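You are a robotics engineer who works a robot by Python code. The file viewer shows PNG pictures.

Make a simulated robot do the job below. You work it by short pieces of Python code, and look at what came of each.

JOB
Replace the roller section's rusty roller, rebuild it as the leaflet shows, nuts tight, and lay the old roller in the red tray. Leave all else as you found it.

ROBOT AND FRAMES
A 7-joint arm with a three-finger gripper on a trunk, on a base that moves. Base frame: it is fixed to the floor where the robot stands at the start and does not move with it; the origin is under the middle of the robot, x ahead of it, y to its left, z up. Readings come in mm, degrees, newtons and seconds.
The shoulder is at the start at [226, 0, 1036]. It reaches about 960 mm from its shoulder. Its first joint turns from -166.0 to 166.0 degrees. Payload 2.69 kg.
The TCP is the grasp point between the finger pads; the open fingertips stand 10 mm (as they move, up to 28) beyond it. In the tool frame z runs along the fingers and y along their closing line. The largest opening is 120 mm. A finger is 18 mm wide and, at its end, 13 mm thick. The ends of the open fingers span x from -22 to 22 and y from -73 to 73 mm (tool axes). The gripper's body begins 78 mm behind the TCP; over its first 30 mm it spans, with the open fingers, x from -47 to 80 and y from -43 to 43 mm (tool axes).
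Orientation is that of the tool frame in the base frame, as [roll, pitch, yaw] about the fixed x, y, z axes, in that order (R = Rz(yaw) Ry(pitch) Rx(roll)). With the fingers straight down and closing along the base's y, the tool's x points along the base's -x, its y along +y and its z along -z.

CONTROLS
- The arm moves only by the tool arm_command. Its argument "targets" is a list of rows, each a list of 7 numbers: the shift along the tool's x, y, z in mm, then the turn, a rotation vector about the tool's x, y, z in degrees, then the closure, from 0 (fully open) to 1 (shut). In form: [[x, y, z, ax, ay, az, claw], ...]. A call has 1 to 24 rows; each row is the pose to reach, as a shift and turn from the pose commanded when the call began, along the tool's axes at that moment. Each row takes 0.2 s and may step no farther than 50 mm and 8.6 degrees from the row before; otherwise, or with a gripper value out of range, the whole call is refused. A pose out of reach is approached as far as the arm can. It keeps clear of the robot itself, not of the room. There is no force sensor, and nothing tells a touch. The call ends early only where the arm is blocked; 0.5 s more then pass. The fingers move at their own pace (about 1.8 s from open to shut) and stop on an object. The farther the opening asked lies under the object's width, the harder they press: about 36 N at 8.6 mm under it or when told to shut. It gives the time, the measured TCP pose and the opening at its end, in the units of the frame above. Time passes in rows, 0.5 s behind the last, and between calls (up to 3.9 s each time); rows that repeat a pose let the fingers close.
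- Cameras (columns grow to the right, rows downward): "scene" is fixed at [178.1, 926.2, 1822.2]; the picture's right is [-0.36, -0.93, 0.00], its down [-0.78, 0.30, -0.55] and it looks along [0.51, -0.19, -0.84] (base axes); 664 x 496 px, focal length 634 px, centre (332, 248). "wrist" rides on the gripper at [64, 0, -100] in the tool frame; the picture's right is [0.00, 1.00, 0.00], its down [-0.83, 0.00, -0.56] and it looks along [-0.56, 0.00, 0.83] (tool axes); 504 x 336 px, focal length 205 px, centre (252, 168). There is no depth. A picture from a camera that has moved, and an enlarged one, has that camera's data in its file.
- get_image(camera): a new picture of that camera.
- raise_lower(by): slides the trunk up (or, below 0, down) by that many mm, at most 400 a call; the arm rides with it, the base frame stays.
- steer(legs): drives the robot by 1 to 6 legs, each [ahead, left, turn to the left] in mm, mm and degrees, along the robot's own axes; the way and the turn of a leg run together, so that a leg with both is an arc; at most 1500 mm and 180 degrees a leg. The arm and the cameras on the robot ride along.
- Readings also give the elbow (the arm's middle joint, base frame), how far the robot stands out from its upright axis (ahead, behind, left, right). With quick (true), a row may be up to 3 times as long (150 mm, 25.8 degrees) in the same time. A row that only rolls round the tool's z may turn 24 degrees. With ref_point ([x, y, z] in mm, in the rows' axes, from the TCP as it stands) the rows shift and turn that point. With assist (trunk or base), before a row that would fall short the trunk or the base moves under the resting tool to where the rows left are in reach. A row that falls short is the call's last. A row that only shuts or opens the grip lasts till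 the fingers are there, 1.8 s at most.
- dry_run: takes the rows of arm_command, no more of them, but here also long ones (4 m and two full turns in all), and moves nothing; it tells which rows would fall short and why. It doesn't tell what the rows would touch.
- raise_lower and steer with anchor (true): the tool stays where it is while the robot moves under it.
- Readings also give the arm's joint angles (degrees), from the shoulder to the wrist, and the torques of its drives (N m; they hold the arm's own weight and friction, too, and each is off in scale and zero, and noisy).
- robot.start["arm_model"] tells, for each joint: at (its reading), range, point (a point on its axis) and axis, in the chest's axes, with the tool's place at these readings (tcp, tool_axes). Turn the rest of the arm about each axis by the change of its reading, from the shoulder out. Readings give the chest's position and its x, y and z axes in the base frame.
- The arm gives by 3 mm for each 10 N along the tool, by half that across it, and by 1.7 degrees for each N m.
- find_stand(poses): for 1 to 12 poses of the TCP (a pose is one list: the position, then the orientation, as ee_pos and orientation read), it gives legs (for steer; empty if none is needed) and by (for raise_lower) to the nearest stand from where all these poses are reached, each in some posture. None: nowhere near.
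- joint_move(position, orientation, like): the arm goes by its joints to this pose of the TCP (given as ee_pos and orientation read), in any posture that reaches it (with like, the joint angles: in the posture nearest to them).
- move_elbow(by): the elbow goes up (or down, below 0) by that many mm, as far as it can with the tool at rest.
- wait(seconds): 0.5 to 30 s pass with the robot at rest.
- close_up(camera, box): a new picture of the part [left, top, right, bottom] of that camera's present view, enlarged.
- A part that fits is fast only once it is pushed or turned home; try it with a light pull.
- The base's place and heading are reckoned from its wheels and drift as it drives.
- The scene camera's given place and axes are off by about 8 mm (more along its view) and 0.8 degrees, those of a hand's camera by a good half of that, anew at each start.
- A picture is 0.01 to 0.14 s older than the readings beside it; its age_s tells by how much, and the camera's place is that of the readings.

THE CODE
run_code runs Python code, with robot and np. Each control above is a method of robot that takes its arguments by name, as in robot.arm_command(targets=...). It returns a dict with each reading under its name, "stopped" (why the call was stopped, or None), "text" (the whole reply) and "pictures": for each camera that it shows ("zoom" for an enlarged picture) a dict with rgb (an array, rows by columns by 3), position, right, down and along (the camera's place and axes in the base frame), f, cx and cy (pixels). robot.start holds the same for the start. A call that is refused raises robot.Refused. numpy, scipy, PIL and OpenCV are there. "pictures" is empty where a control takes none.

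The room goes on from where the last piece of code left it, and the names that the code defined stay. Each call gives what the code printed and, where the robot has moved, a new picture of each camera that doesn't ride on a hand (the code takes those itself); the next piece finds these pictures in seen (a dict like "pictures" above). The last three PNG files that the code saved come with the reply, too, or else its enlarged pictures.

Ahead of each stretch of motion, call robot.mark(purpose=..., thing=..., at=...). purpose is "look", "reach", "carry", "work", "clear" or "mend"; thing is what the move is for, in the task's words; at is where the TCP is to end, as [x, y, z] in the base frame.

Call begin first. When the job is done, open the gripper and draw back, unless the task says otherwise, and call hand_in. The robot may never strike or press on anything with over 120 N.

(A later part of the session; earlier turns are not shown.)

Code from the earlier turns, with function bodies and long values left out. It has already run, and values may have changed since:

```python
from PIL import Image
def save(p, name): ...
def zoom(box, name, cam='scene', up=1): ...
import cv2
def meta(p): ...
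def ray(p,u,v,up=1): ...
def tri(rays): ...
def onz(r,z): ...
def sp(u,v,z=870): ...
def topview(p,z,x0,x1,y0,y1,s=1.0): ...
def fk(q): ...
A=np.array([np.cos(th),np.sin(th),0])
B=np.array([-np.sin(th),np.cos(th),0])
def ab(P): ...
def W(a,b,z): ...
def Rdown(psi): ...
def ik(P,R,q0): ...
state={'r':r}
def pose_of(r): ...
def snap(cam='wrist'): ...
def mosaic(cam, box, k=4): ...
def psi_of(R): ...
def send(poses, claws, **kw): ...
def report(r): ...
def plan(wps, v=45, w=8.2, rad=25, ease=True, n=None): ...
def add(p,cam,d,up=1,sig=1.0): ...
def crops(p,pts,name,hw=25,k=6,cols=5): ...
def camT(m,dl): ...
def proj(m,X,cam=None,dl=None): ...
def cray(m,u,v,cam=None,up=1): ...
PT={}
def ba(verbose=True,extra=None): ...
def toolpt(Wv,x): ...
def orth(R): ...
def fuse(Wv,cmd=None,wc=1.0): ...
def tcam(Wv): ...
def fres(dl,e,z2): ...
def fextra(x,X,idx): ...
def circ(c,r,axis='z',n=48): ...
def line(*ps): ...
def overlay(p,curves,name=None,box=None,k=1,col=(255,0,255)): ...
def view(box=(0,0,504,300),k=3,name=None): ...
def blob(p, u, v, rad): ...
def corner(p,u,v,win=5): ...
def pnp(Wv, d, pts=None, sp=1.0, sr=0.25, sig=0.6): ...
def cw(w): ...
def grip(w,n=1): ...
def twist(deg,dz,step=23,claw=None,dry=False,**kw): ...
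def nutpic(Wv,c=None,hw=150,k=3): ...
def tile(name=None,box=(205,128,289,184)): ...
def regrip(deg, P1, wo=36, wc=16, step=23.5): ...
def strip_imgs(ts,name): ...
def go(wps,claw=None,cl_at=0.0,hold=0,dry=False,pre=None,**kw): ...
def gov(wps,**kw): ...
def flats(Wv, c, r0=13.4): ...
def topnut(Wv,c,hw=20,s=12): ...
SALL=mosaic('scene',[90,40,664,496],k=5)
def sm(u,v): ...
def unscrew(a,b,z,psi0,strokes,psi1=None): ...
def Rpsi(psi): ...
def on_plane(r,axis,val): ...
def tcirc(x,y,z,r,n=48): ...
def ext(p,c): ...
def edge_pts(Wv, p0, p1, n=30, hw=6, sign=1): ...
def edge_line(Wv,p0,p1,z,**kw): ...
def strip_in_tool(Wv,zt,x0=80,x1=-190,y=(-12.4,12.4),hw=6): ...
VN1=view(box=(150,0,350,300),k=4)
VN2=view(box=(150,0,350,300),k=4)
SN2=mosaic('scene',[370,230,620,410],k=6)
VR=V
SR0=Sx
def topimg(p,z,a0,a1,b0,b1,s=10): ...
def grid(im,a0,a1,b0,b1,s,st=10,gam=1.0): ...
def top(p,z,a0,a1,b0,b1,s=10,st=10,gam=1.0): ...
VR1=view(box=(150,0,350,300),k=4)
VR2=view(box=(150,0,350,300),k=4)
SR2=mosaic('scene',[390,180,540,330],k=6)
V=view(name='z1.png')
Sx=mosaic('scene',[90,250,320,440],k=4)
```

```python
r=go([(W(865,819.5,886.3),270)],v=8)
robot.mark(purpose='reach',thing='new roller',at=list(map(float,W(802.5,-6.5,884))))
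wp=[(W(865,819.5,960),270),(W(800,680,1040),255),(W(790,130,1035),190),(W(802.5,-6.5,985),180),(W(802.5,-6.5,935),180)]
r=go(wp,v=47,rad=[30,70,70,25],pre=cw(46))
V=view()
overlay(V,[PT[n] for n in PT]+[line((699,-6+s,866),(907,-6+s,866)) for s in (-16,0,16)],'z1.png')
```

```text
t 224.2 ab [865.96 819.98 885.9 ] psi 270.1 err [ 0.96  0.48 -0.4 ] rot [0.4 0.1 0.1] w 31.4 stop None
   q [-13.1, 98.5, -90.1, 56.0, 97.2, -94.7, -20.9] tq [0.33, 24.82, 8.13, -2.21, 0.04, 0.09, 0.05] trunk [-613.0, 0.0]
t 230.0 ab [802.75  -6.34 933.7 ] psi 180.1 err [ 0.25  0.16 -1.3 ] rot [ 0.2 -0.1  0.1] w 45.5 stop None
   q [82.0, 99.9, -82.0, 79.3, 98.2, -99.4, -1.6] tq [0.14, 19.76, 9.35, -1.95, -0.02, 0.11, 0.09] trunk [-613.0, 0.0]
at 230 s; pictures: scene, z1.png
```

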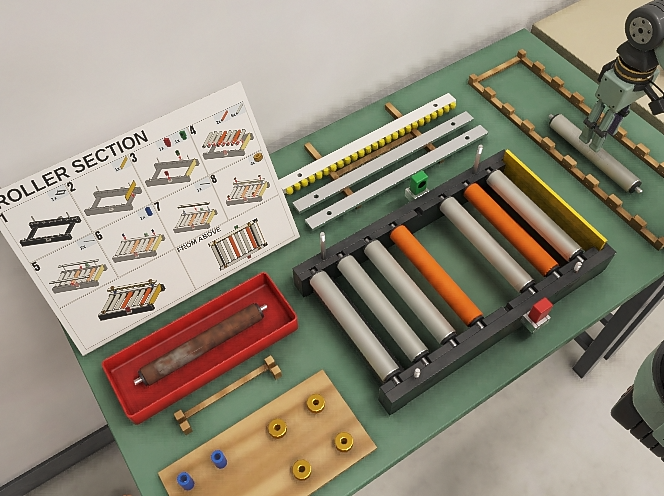

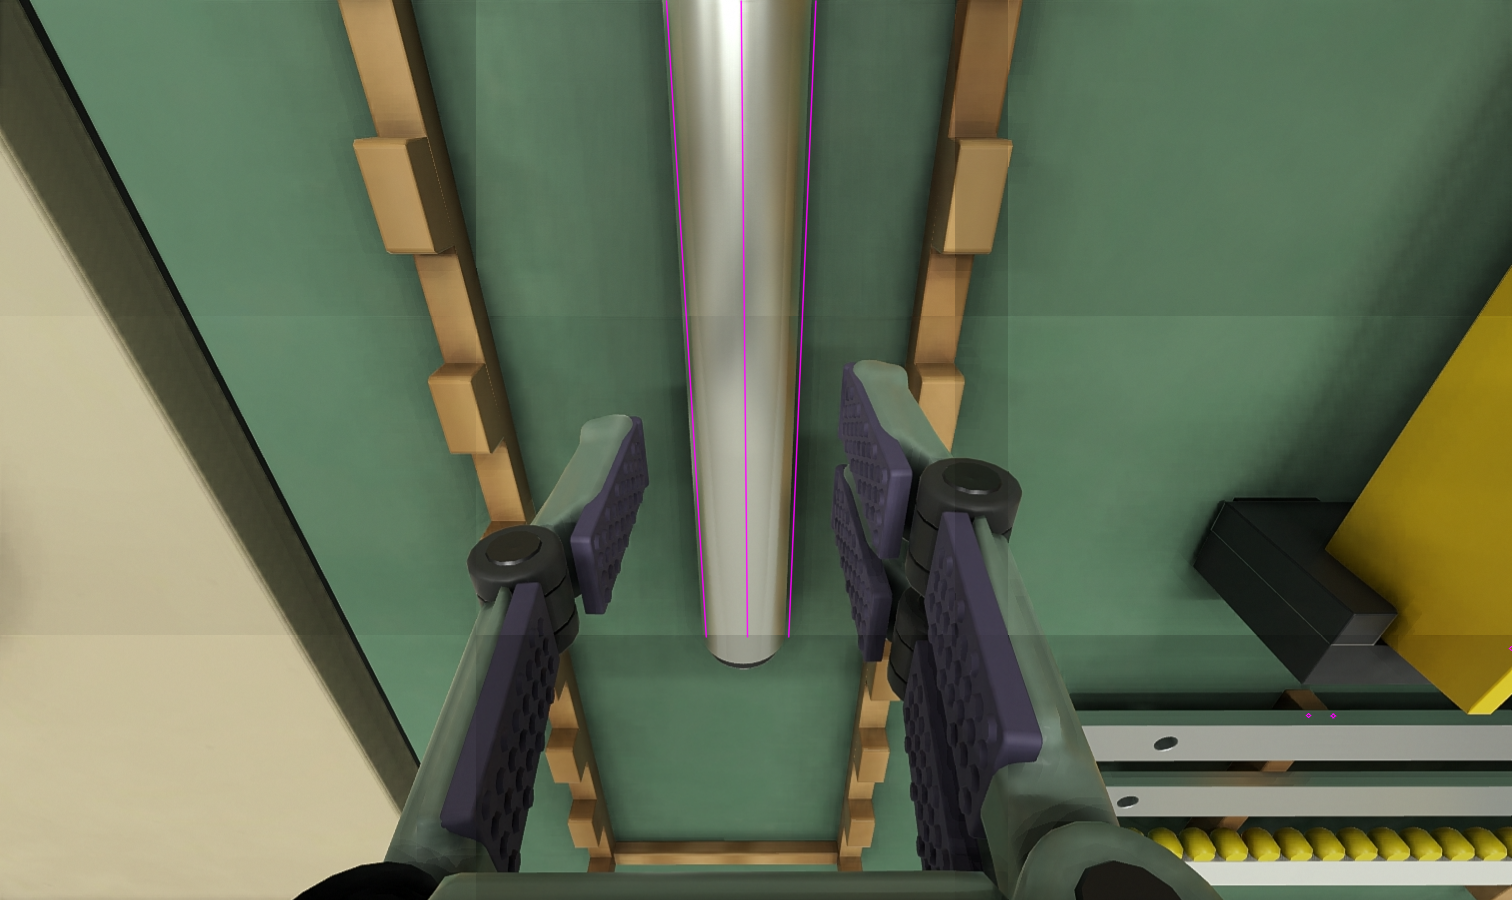

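```python
VNEW=V
o_=strip_in_tool(V,933.7-866,x0=70,x1=-100,y=(-16.8,15.4),hw=5)
def endcrop(Wv,zt,name=None):
    tc=dict(tcam(Wv),rgb=Wv['rgb'])
    cvs=[tcirc(0,0,0,1)[:0]]
    c=proj(tc,np.array([-104,0,zt-10.])); 
    cvs=[np.array([[x,16*np.sin(t),zt-16*np.cos(t)] for t in np.linspace(-1.6,1.6,30)]) for x in (-100,-110)]
    return overlay(tc,cvs,box=[c[0]-25*Wv['k'],c[1]-15*Wv['k'],c[0]+25*Wv['k'],c[1]+15*Wv['k']],k=12/Wv['k'])
Image.fromarray(np.vstack([np.hstack([endcrop(VR,63.8)[:355,:595],endcrop(V,67.7)[:355,:595]]),np.hstack([endcrop(VR1,17)[:355,:595],endcrop(VR2,17)[:355,:595]])])).save('z1.png')
SE=mosaic('scene',[380,190,530,330],k=6)
Image.fromarray(np.vstack([top(SE,909.9,835,885,355,465,gam=.6),top(SE,909.9,600,650,355,465,gam=.6)])).save('z2.png')
```

```text
centre y at x=165,0,-165 [ 0.19 -0.7  -1.58] width [32.12 31.96 31.8 ]
at 230 s; pictures: z1.png, z2.png
```

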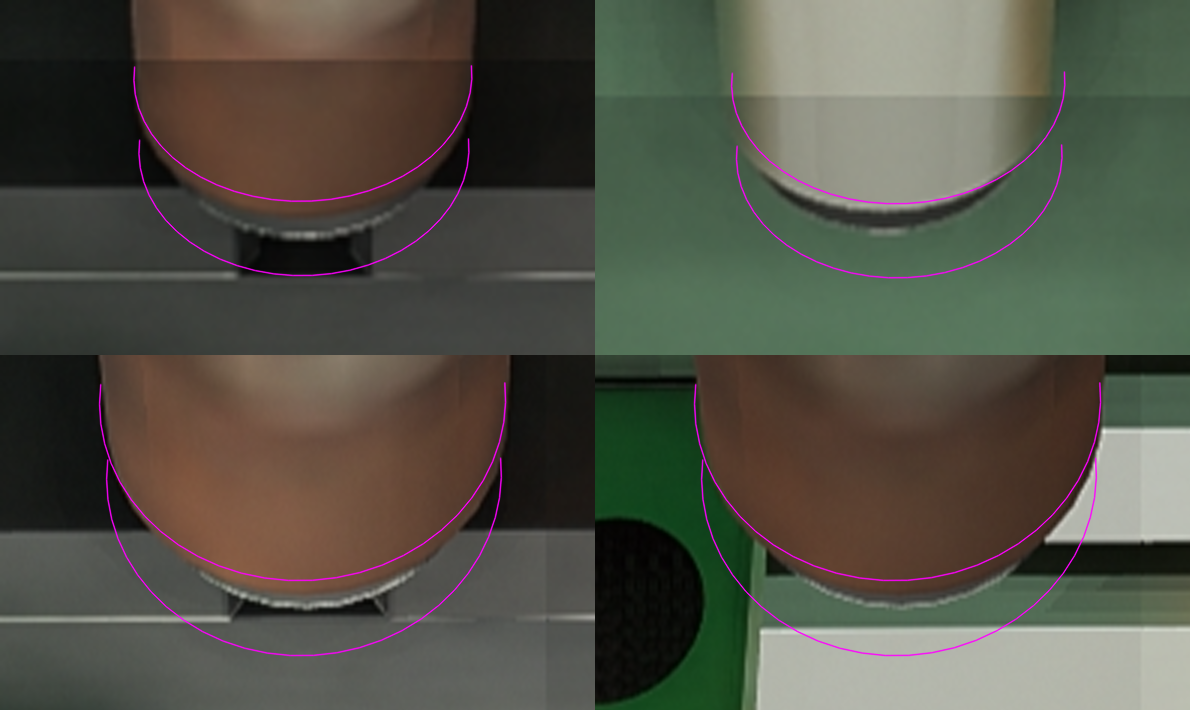

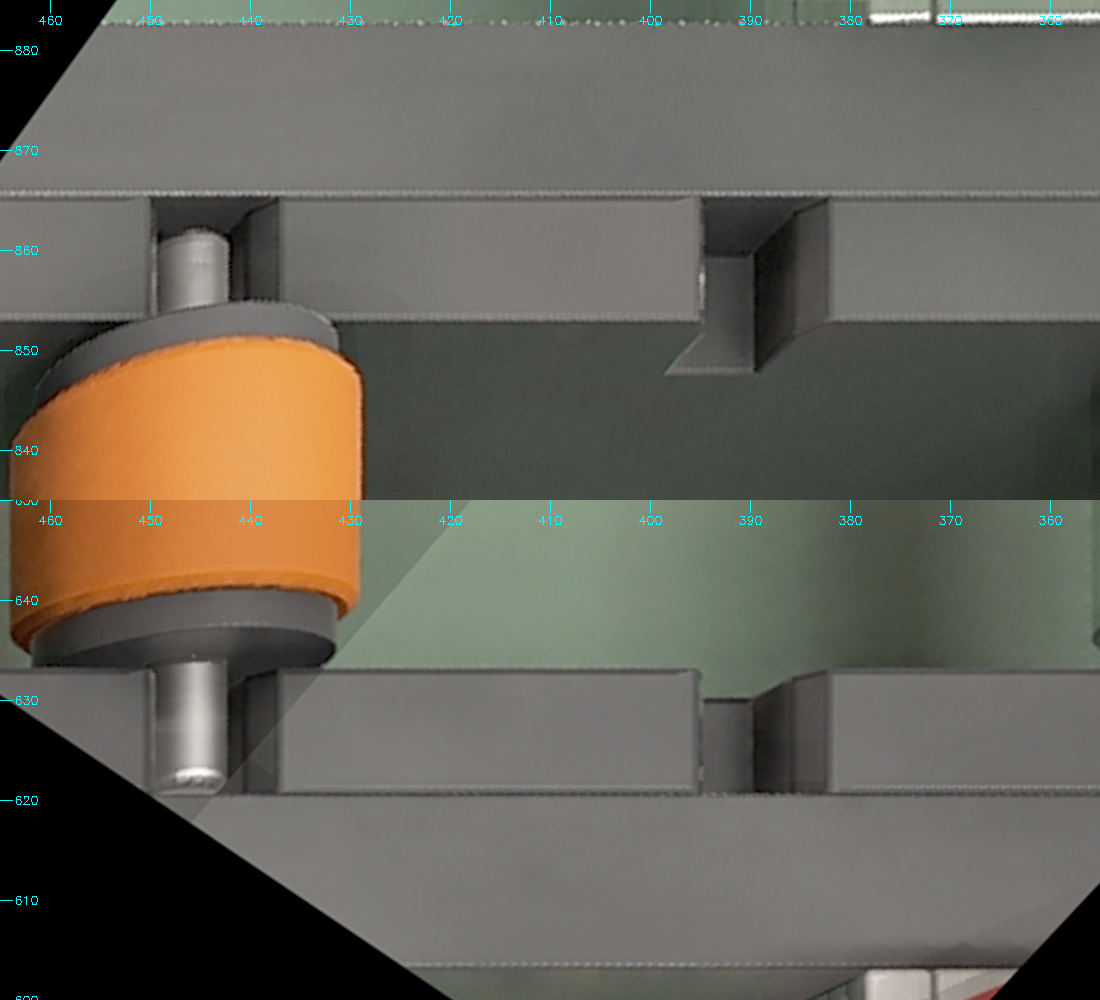

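```python
r=go([(W(801.3,-7.2,884.6),179.7)],v=18)
r=grip(20)
robot.mark(purpose='carry',thing='new roller',at=list(map(float,W(743,387.7,921.5))))
r=go([(W(801.3,-7.2,985),179.7),(W(750,120,1025),179.85),(W(743,387.7,1010),179.85),(W(743,387.7,960),179.85)],v=40,rad=[35,50,35])
VW=view(box=(150,0,350,300),k=4); strip_in_tool(VW,17,x0=70,x1=-100,y=(-16,16),hw=6)
Image.fromarray(np.hstack([VR2['rgb'],VW['rgb']])).save('z1.png')
SW=mosaic('scene',[390,180,540,330],k=6)
def sidebyside(p,q,boxes,name,k=4):
    rows=[]
    for (x0,y0,x1,y1) in boxes:
        rows.append(np.hstack([cv2.resize(np.ascontiguousarray(m['rgb'][y0:y1,x0:x1]),None,fx=k,fy=k,interpolation=cv2.INTER_CUBIC) for m in (p,q)]))
    Image.fromarray(np.vstack(rows)).save(name)
sidebyside(SR2,SW,[(120,80,280,200),(640,630,800,790)],'z2.png',k=4)
```

```text
t 231.3 ab [802.64  -6.82 882.5 ] psi 179.6 err [ 1.34  0.38 -2.1 ] rot [ 0.2 -0.2 -0.1] w 45.5 stop None
   q [82.9, 96.8, -85.2, 81.8, 95.9, -95.4, -0.4] tq [-0.17, 19.33, 9.71, -2.31, -0.01, 0.2, 0.03] trunk [-613.0, 0.0]
t 232.2 ab [803.13  -6.01 882.2 ] psi 179.6 err [ 1.83  1.19 -2.4 ] rot [ 0.2 -0.2 -0.1] w 31.1 stop None
   q [82.9, 96.7, -85.2, 81.8, 95.8, -95.4, -0.4] tq [-0.34, 20.93, 9.64, -2.27, 0.12, 0.01, 0.04] trunk [-613.0, 0.0]
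t 235.8 ab [744.34 388.57 957.6 ] psi 179.6 err [ 1.34  0.87 -2.4 ] rot [ 0.2  -0.2  -0.25] w 31.1 stop None
   q [65.5, 110.3, -74.3, 122.6, 115.1, -91.5, 60.3] tq [0.89, 12.64, 8.58, -5.23, -0.02, -0.03, 0.07] trunk [-613.0, 0.0]
centre y at x=165,0,-165 [-0.19 -0.14 -0.08] width [32.32 32.12 31.91]
at 236 s; pictures: scene, z1.png, z2.png
```

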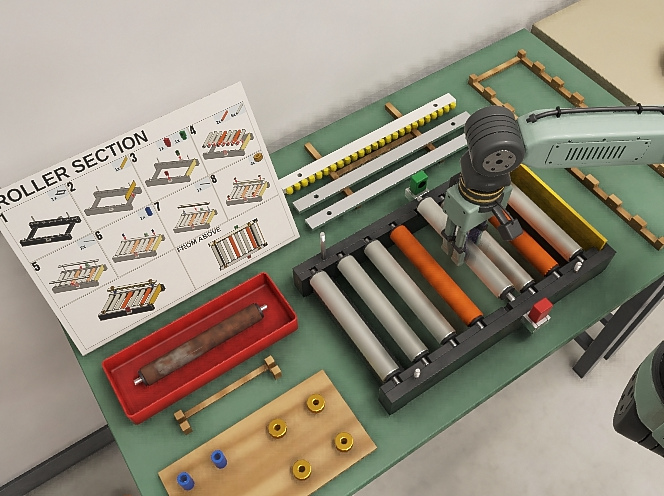

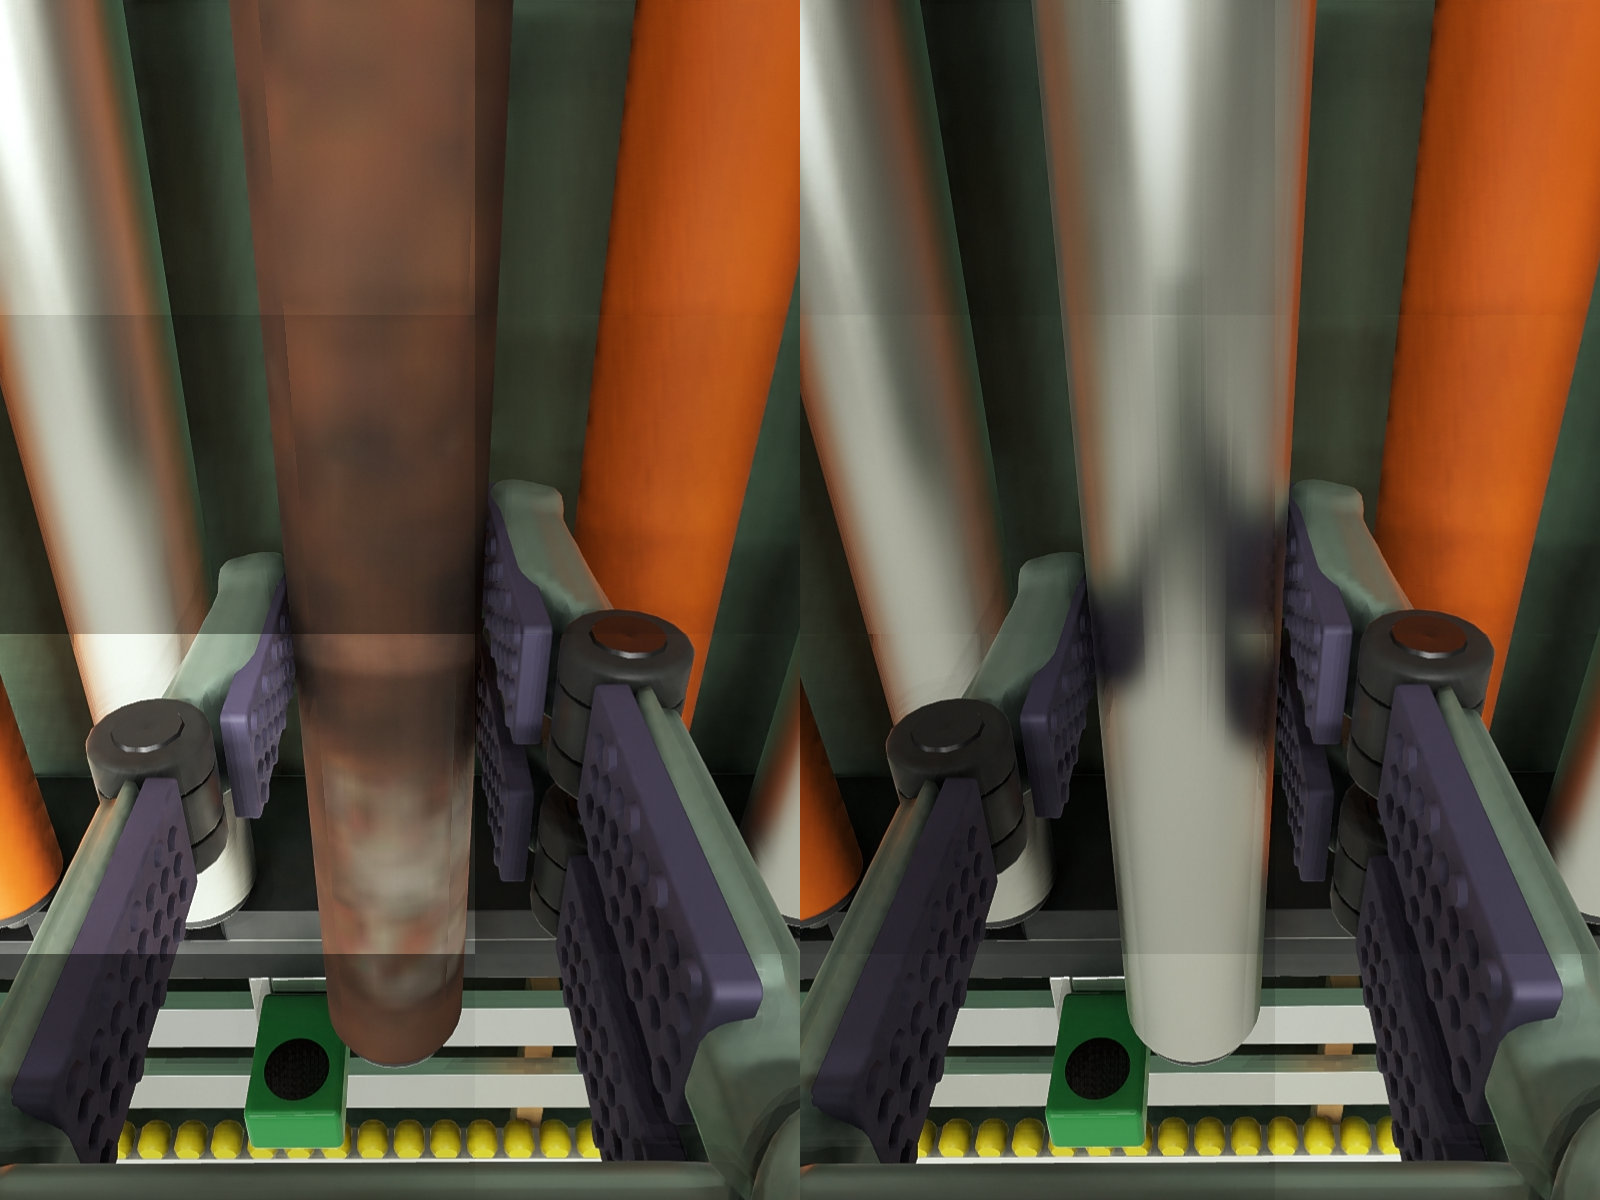

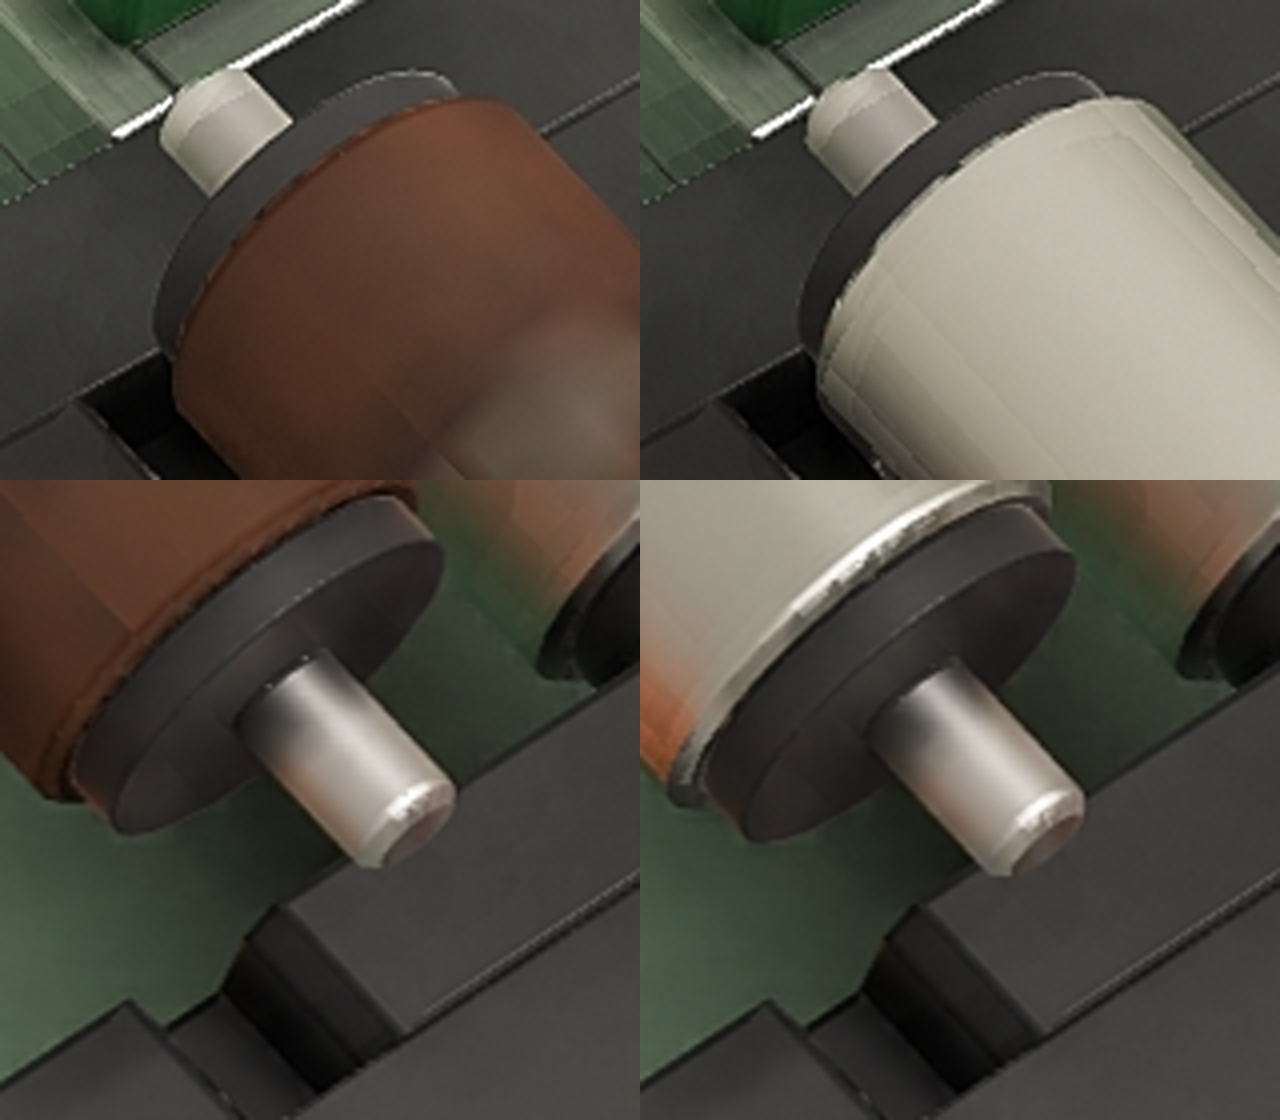

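```python
r=go([(W(743.1,387.4,938),180.1),(W(743.1,387.4,921.0),180.1)],v=10,rad=4)
SW2=mosaic('scene',[380,190,530,330],k=6)
Image.fromarray(np.hstack([np.vstack([top(p,909.9,835,885,360,420,gam=.6),top(p,909.9,600,650,360,420,gam=.6)]) for p in (SR0,SW2)])).save('z1.png')
```

```text
t 237.1 ab [743.46 387.43 919.8 ] psi 180.1 err [ 0.36  0.03 -1.2 ] rot [ 0.  -0.2  0. ] w 31.1 stop None
   q [65.1, 107.5, -78.7, 125.0, 110.5, -88.9, 61.1] tq [0.13, 12.46, 8.32, -4.32, -0.11, 0.16, 0.17] trunk [-613.0, 0.0]
at 237 s; pictures: scene, z1.png
```

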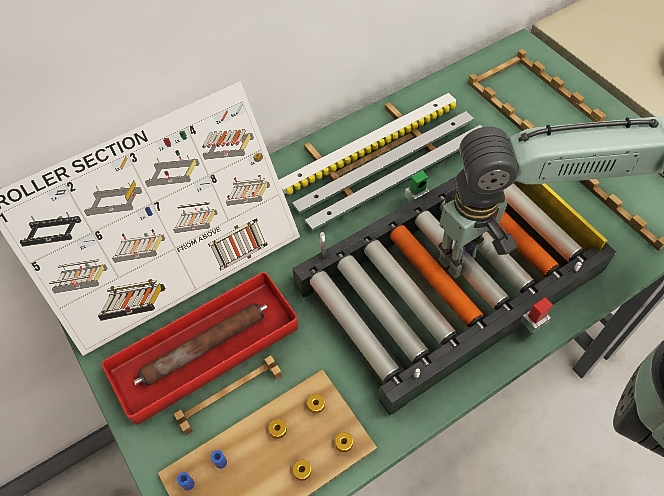

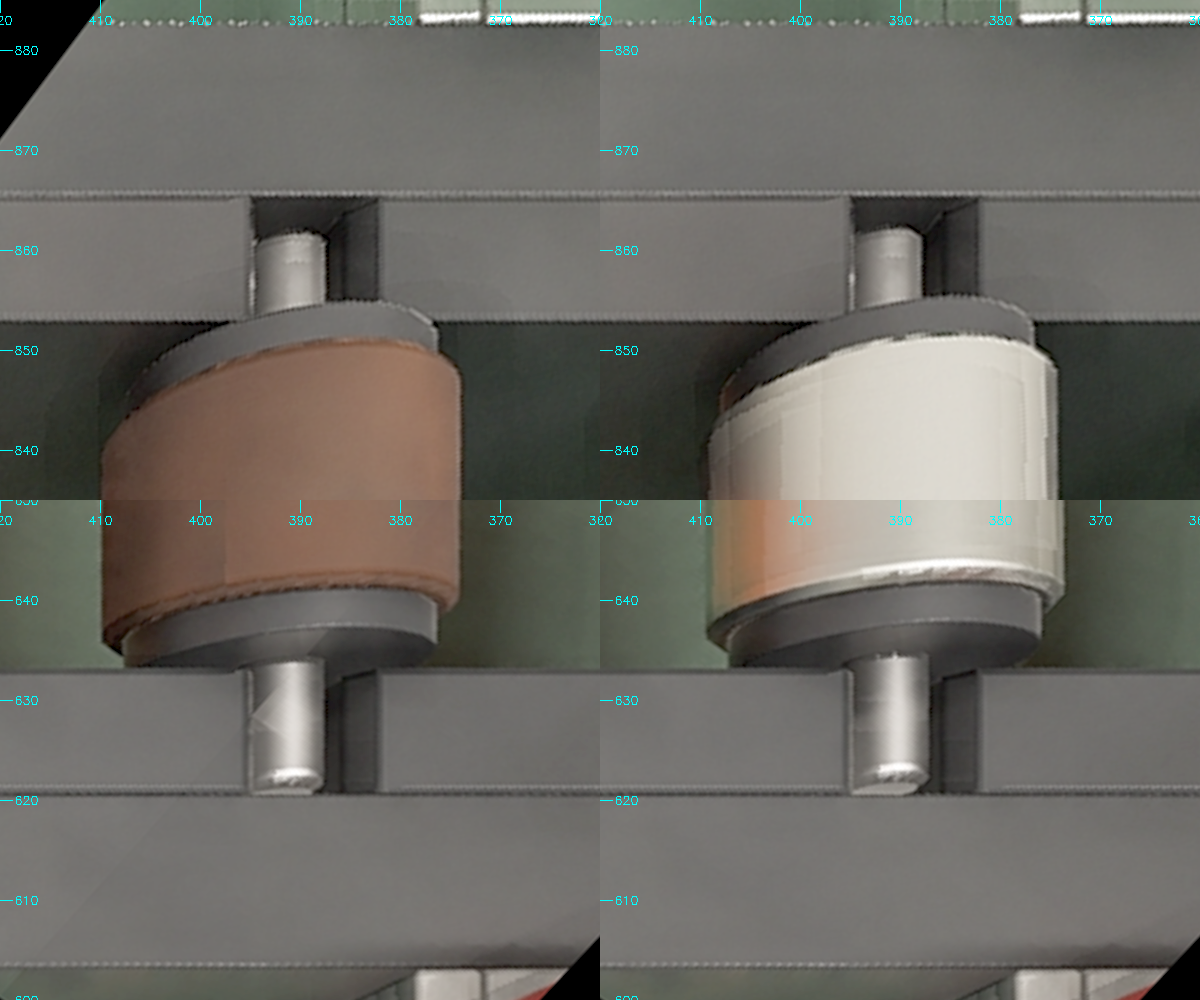

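```python
robot.mark(purpose='reach',thing='near hold-down strip',at=list(map(float,W(967.3,340,892.3))))
wp=[(W(743.1,387.4,985),180.1),(W(830,372,1030),210),(W(925,348,1025),250),(W(967.3,340,965),270),(W(967.3,340,918),270)]
r=go(wp,w=10,v=40,rad=[25,40,35,20],pre=cw(40),claw=cw(31),cl_at=0.45)
V=view(box=(100,0,400,300),k=3,name='z1.png'); o_=strip_in_tool(V,21.2+918-892.4,hw=7)
```

```text
t 240.6 ab [967.79 341.18 917.4 ] psi 270.0 err [ 0.49  1.18 -0.6 ] rot [-0.   0.1 -0. ] w 30.4 stop None
   q [41.6, 98.6, -83.5, 74.7, 96.5, -98.8, -56.2] tq [0.65, 21.01, 8.64, -2.27, -0.08, 0.14, 0.11] trunk [-613.0, 0.0]
centre y at x=165,0,-165 [0.39 0.38 0.37] width [24.92 25.11 25.29]
at 241 s; pictures: scene, z1.png
```

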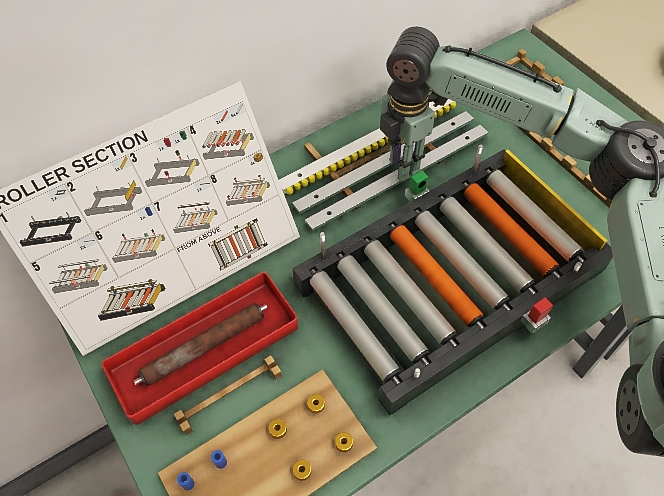

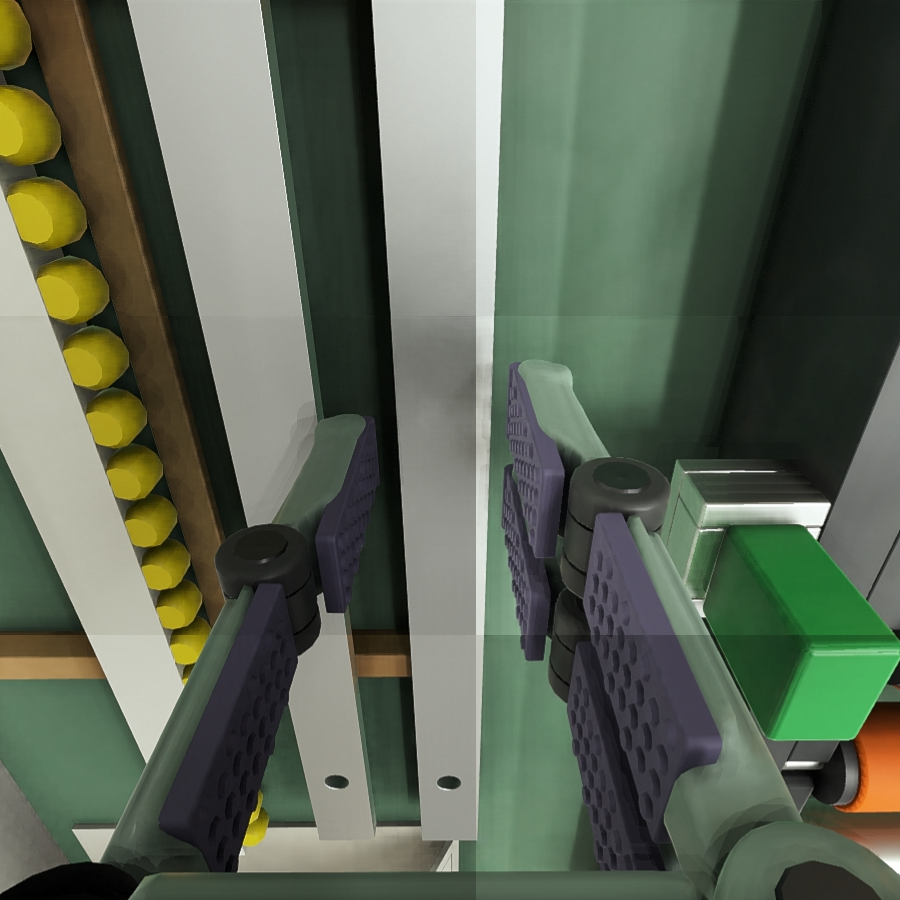

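```python
r=go([(W(966.9,340,893.6),270)],v=11)
r=grip(12)
robot.mark(purpose='carry',thing='near hold-down strip',at=list(map(float,W(615,415.1,939.4))))
r=go([(W(966.9,340,975),270),(W(925,340,1032),270),(W(760,370,1035),269.85),(W(615,415.1,1015),269.85),(W(615,415.1,975),269.85)],v=38,rad=[25,35,50,25])
VN3=view(box=(150,0,350,300),k=4); strip_in_tool(VN3,21.2,hw=8)
Image.fromarray(np.hstack([VN2['rgb'],VN3['rgb']])).save('z1.png')
SN3=mosaic('scene',[370,230,620,410],k=6)
sidebyside(SN2,SN3,[(100,750,380,980),(1200,40,1480,270)],'z2.png',k=2.5)
```

```text
t 241.8 ab [967.93 341.36 893.1 ] psi 269.9 err [ 1.03  1.36 -0.5 ] rot [-0.2  0.1 -0.1] w 30.4 stop None
   q [42.3, 97.0, -85.2, 76.3, 95.6, -96.5, -55.5] tq [-0.25, 20.87, 8.89, -2.21, 0.04, -0.02, 0.15] trunk [-613.0, 0.0]
t 242.5 ab [968.02 341.33 893.  ] psi 269.9 err [ 1.12  1.33 -0.6 ] rot [-0.2  0.1 -0.1] w 25.2 stop None
   q [42.3, 97.0, -85.2, 76.3, 95.5, -96.5, -55.6] tq [0.12, 21.27, 9.29, -1.85, -0.02, -0.03, 0.12] trunk [-613.0, 0.0]
t 245.9 ab [615.7  414.99 973.9 ] psi 269.8 err [ 0.7  -0.11 -1.1 ] rot [-0.2   0.   -0.05] w 25.2 stop None
   q [70.0, 106.4, -58.1, 141.3, 125.1, -95.9, -12.3] tq [0.43, 10.47, 6.82, -6.64, 0.04, 0.14, 0.04] trunk [-613.0, 0.0]
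centre y at x=165,0,-165 [-0.26 -0.05  0.16] width [24.56 24.74 24.91]
at 246 s; pictures: scene, z1.png, z2.png
```

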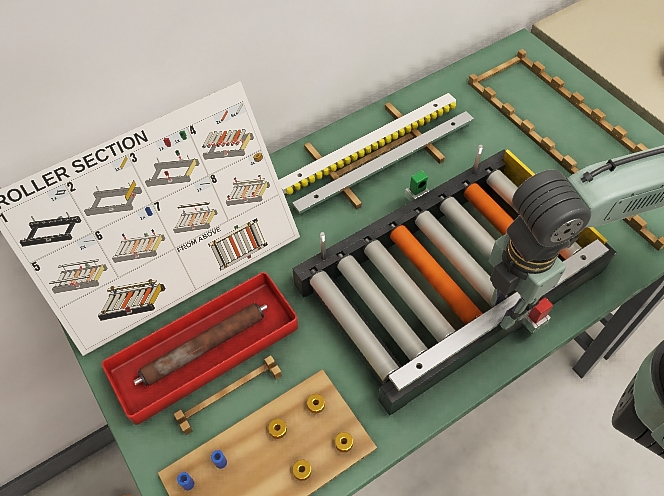

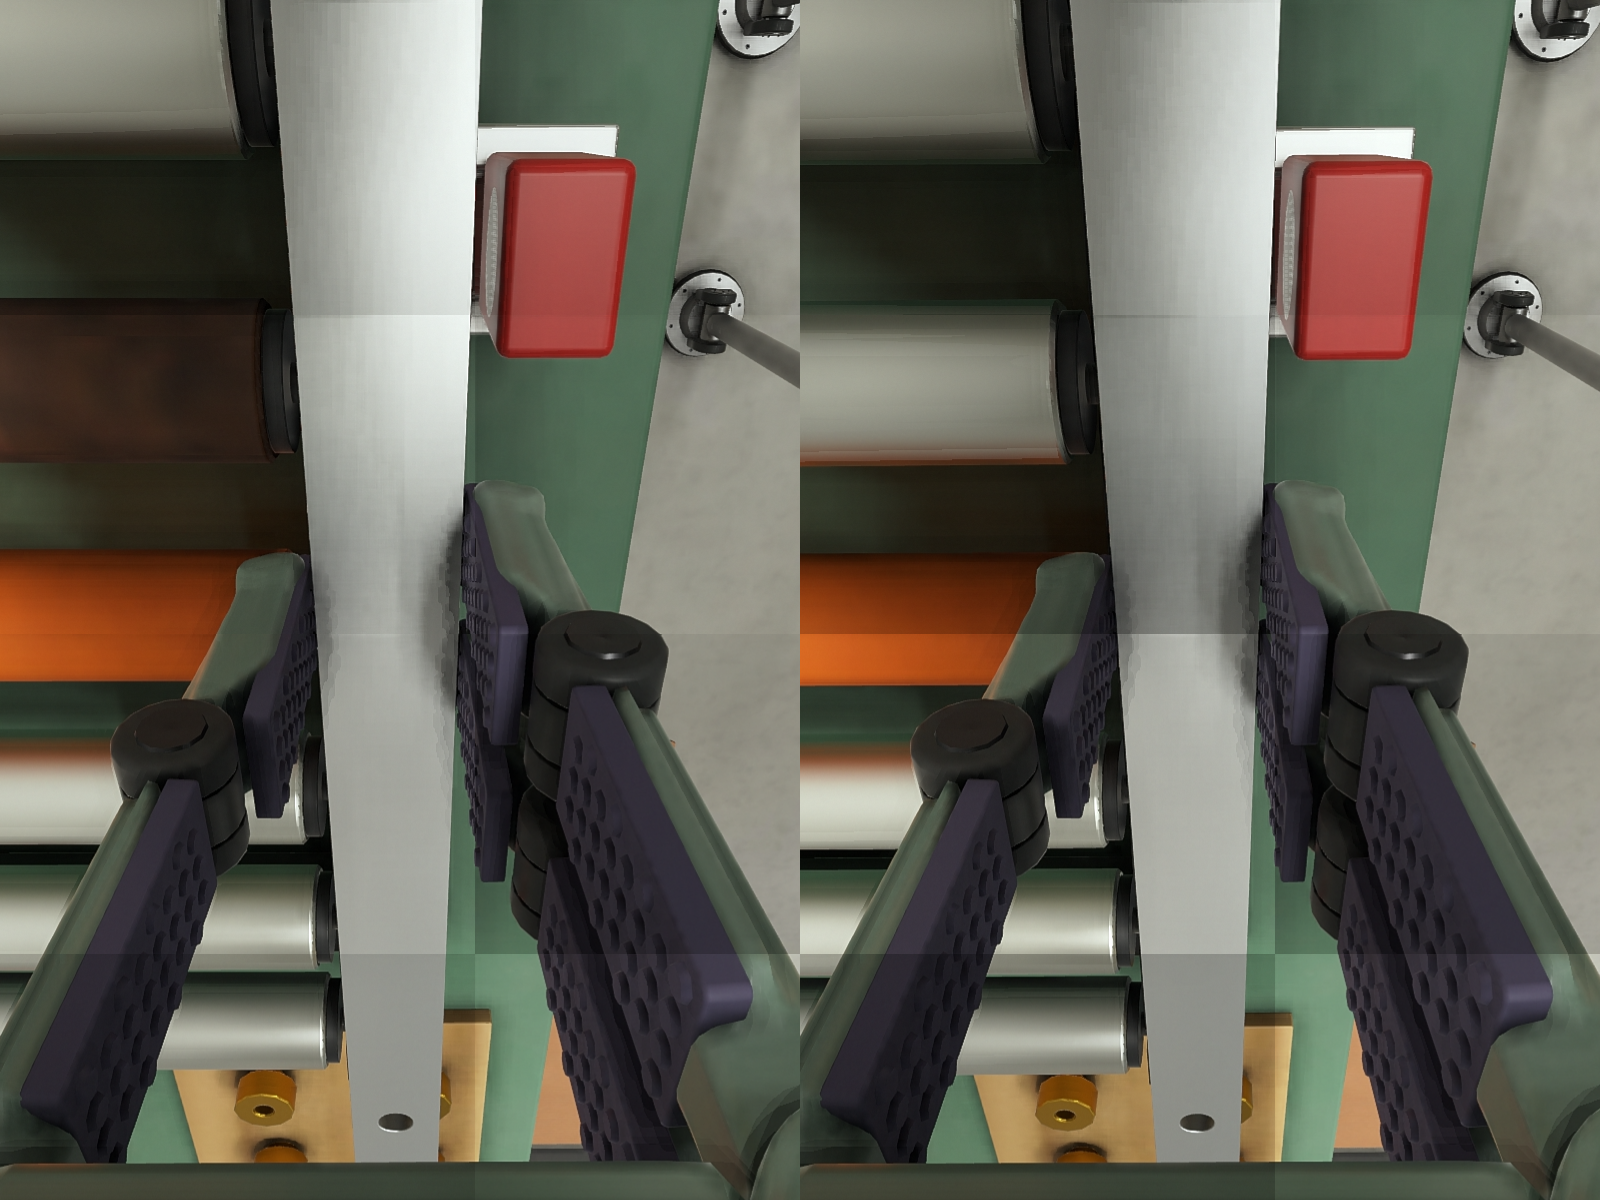

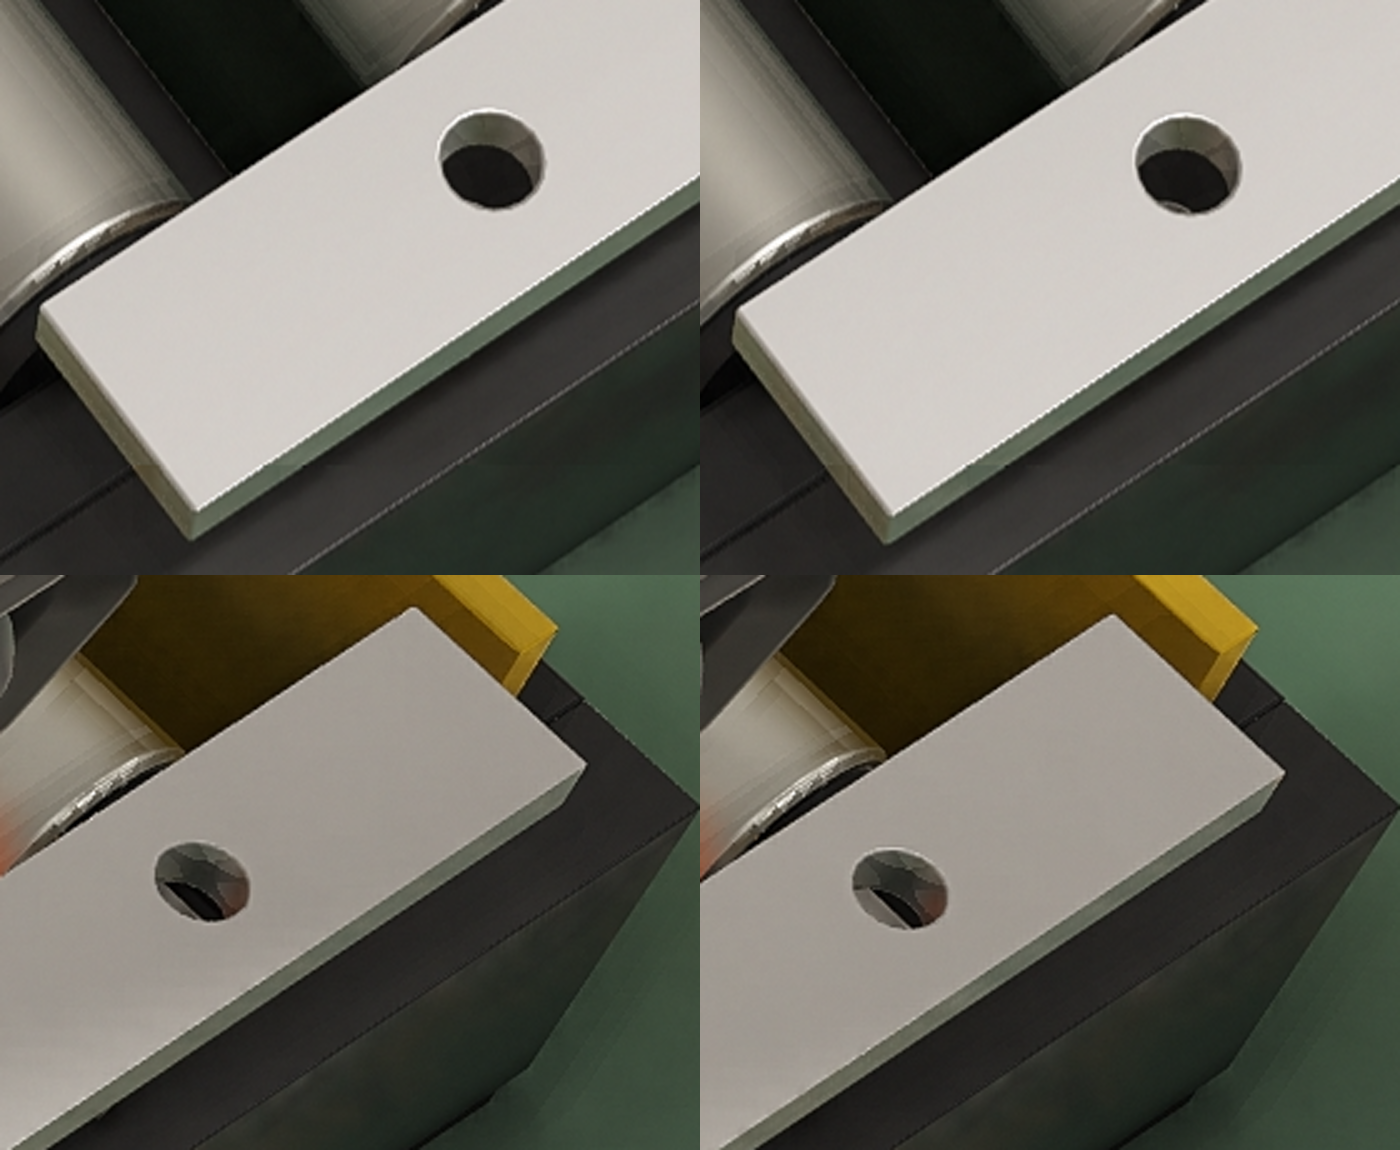

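```python
for z in (951,952.5):
    print(z,[ab(onz(cray(p,*u),z)) for p,u in ((SN2,(296.8,813.8)),(SN2,(1280.9,162.5)),(SN3,(295.2,816)),(SN3,(1280,165.2)))])
r=go([(W(615.0,415.0,958),269.85),(W(615.0,415.0,939.6),269.85)],v=8,rad=3)
SN4=mosaic('scene',[370,230,620,410],k=6)
Image.fromarray(np.hstack([top(SN4,916.9,595,640,560,640,s=8),top(SN4,916.9,595,640,195,275,s=8)])).save('z1.png')
VN4=view(box=(150,0,350,300),k=4); strip_in_tool(VN4,21.2,hw=8)
Image.fromarray(np.hstack([VN1['rgb'],VN4['rgb']])).save('z2.png')
```

```text
951 [array([615.77, 580.  , 951.  ]), array([616.04, 249.45, 951.  ]), array([615.53, 580.67, 951.  ]), array([615.57, 250.27, 951.  ])]
952.5 [array([615.35, 580.51, 952.5 ]), array([615.63, 250.53, 952.5 ]), array([615.12, 581.17, 952.5 ]), array([615.15, 251.35, 952.5 ])]
t 247.4 ab [615.88 415.36 938.  ] psi 269.8 err [ 0.88  0.36 -1.6 ] rot [-0.2   0.   -0.05] w 25.2 stop None
   q [69.9, 104.5, -63.9, 144.6, 119.5, -92.7, -11.4] tq [-0.05, 11.44, 6.21, -5.78, 0.22, -0.04, 0.15] trunk [-613.0, 0.0]
centre y at x=165,0,-165 [-0.21 -0.05  0.12] width [24.53 24.74 24.94]
at 247 s; pictures: scene, z1.png, z2.png
```

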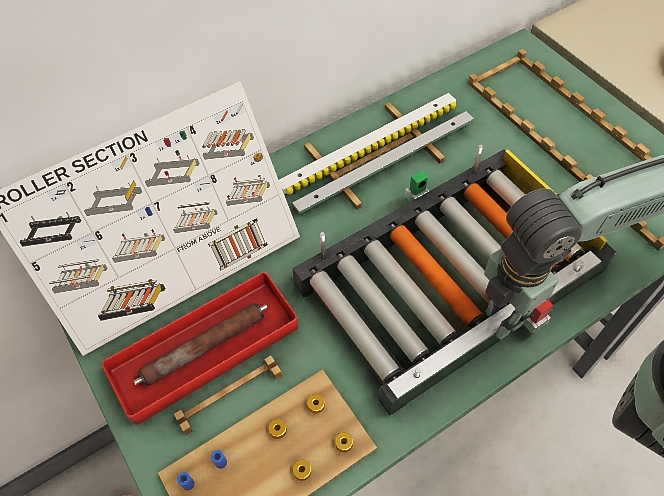

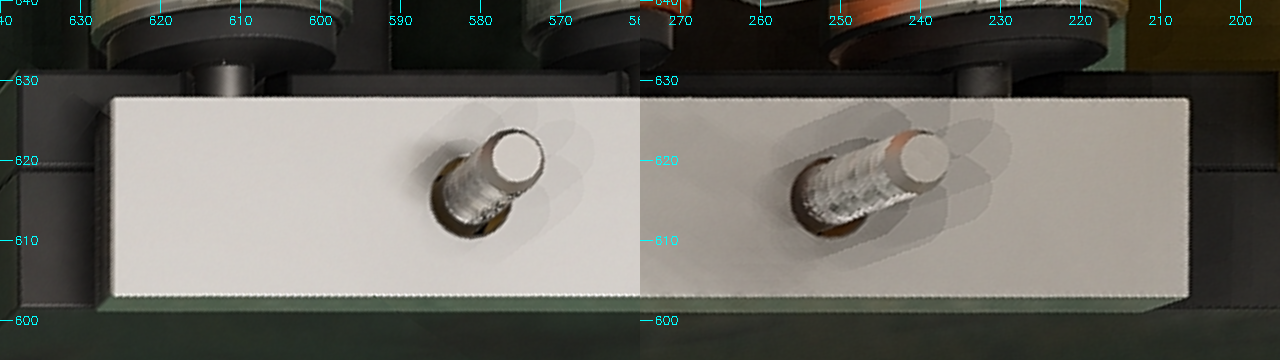

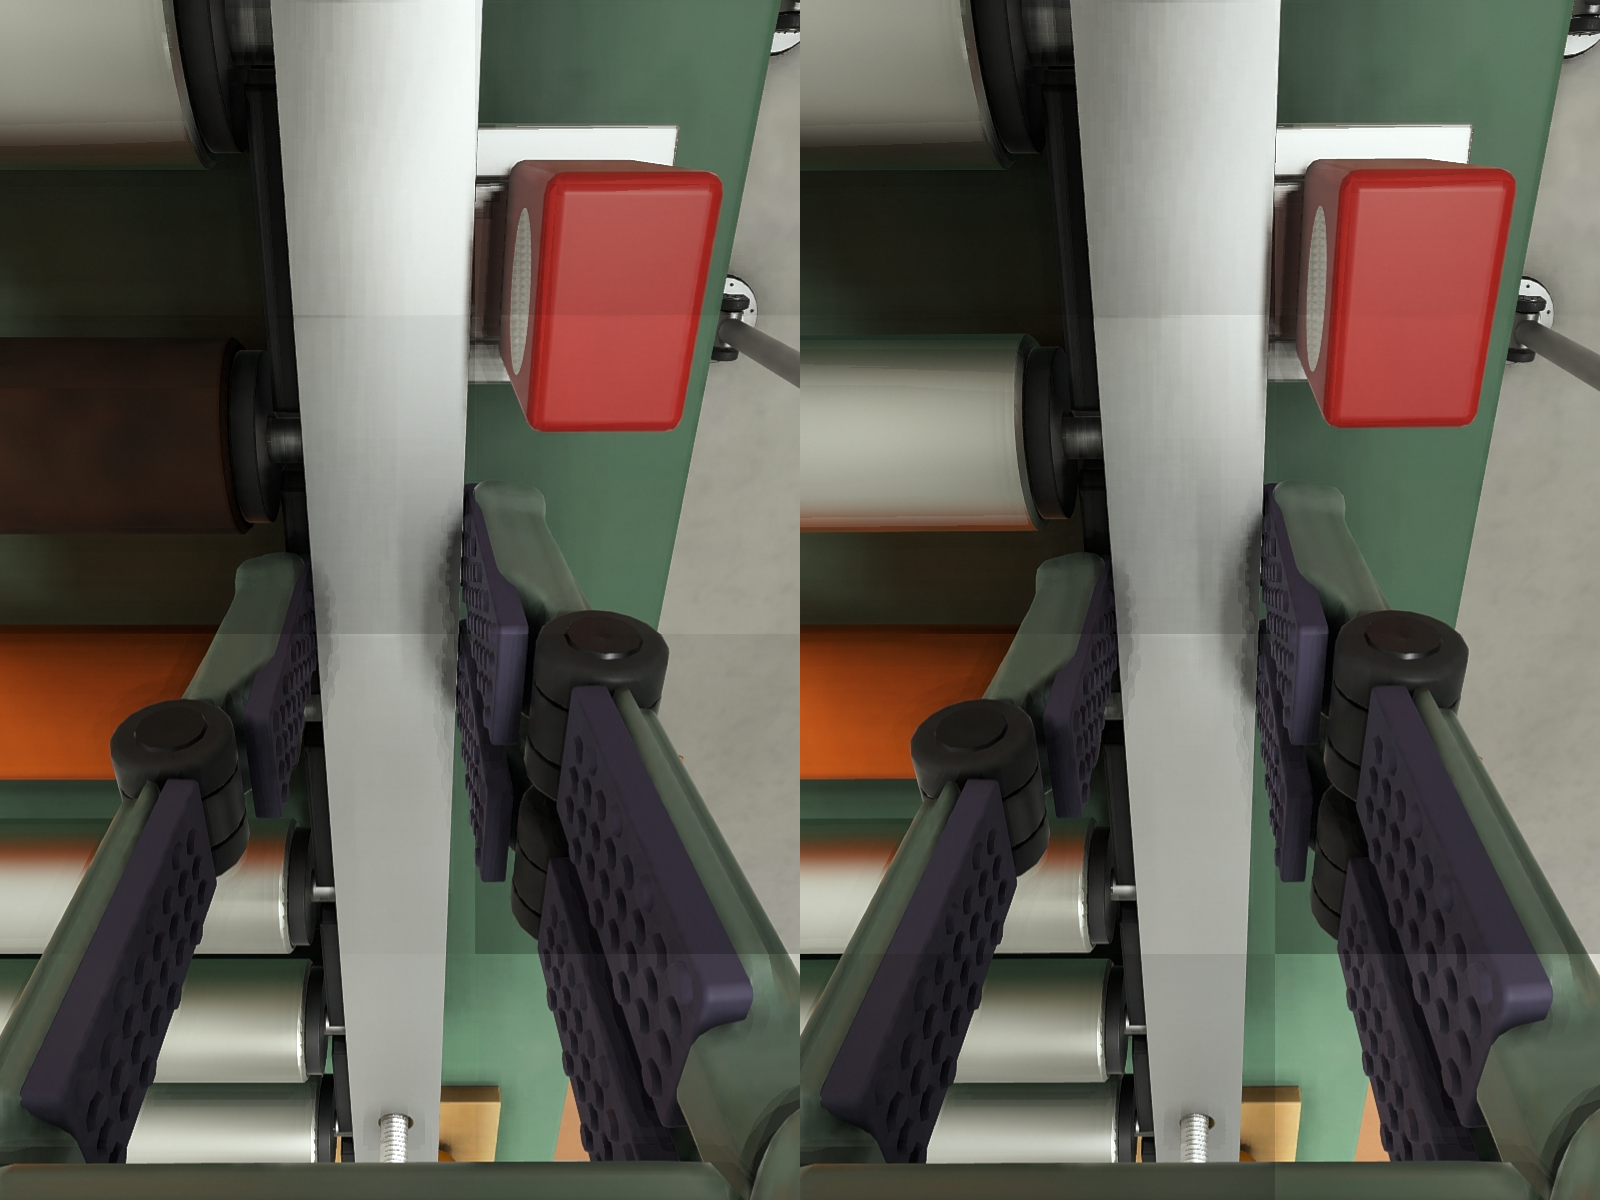

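```python
robot.mark(purpose='reach',thing='far hold-down strip',at=list(map(float,W(1013,340,893.4))))
wp=[(W(615,415,995),269.85),(W(680,405,1035),245),(W(945,355,1030),115),(W(1013,340,965),90),(W(1013,340,918),90)]
r=go(wp,w=18,v=42,rad=[20,40,40,20],pre=cw(32))
V=view(box=(100,0,400,300),k=3,name='z1.png'); o_=strip_in_tool(V,45.4,hw=7)
```

```text
t 251.2 ab [1015.19  341.37  917.6 ] psi 89.9 err [ 2.19  1.37 -0.4 ] rot [-0.1  0.1 -0.1] w 31.4 stop None
   q [33.5, 106.0, -97.4, 59.6, 107.2, -92.1, 115.1] tq [0.99, 23.51, 7.95, -3.61, -0.13, 0.15, 0.19] trunk [-613.0, 0.0]
centre y at x=165,0,-165 [-0.23 -0.4  -0.58] width [24.7  24.61 24.52]
at 251 s; pictures: scene, z1.png
```

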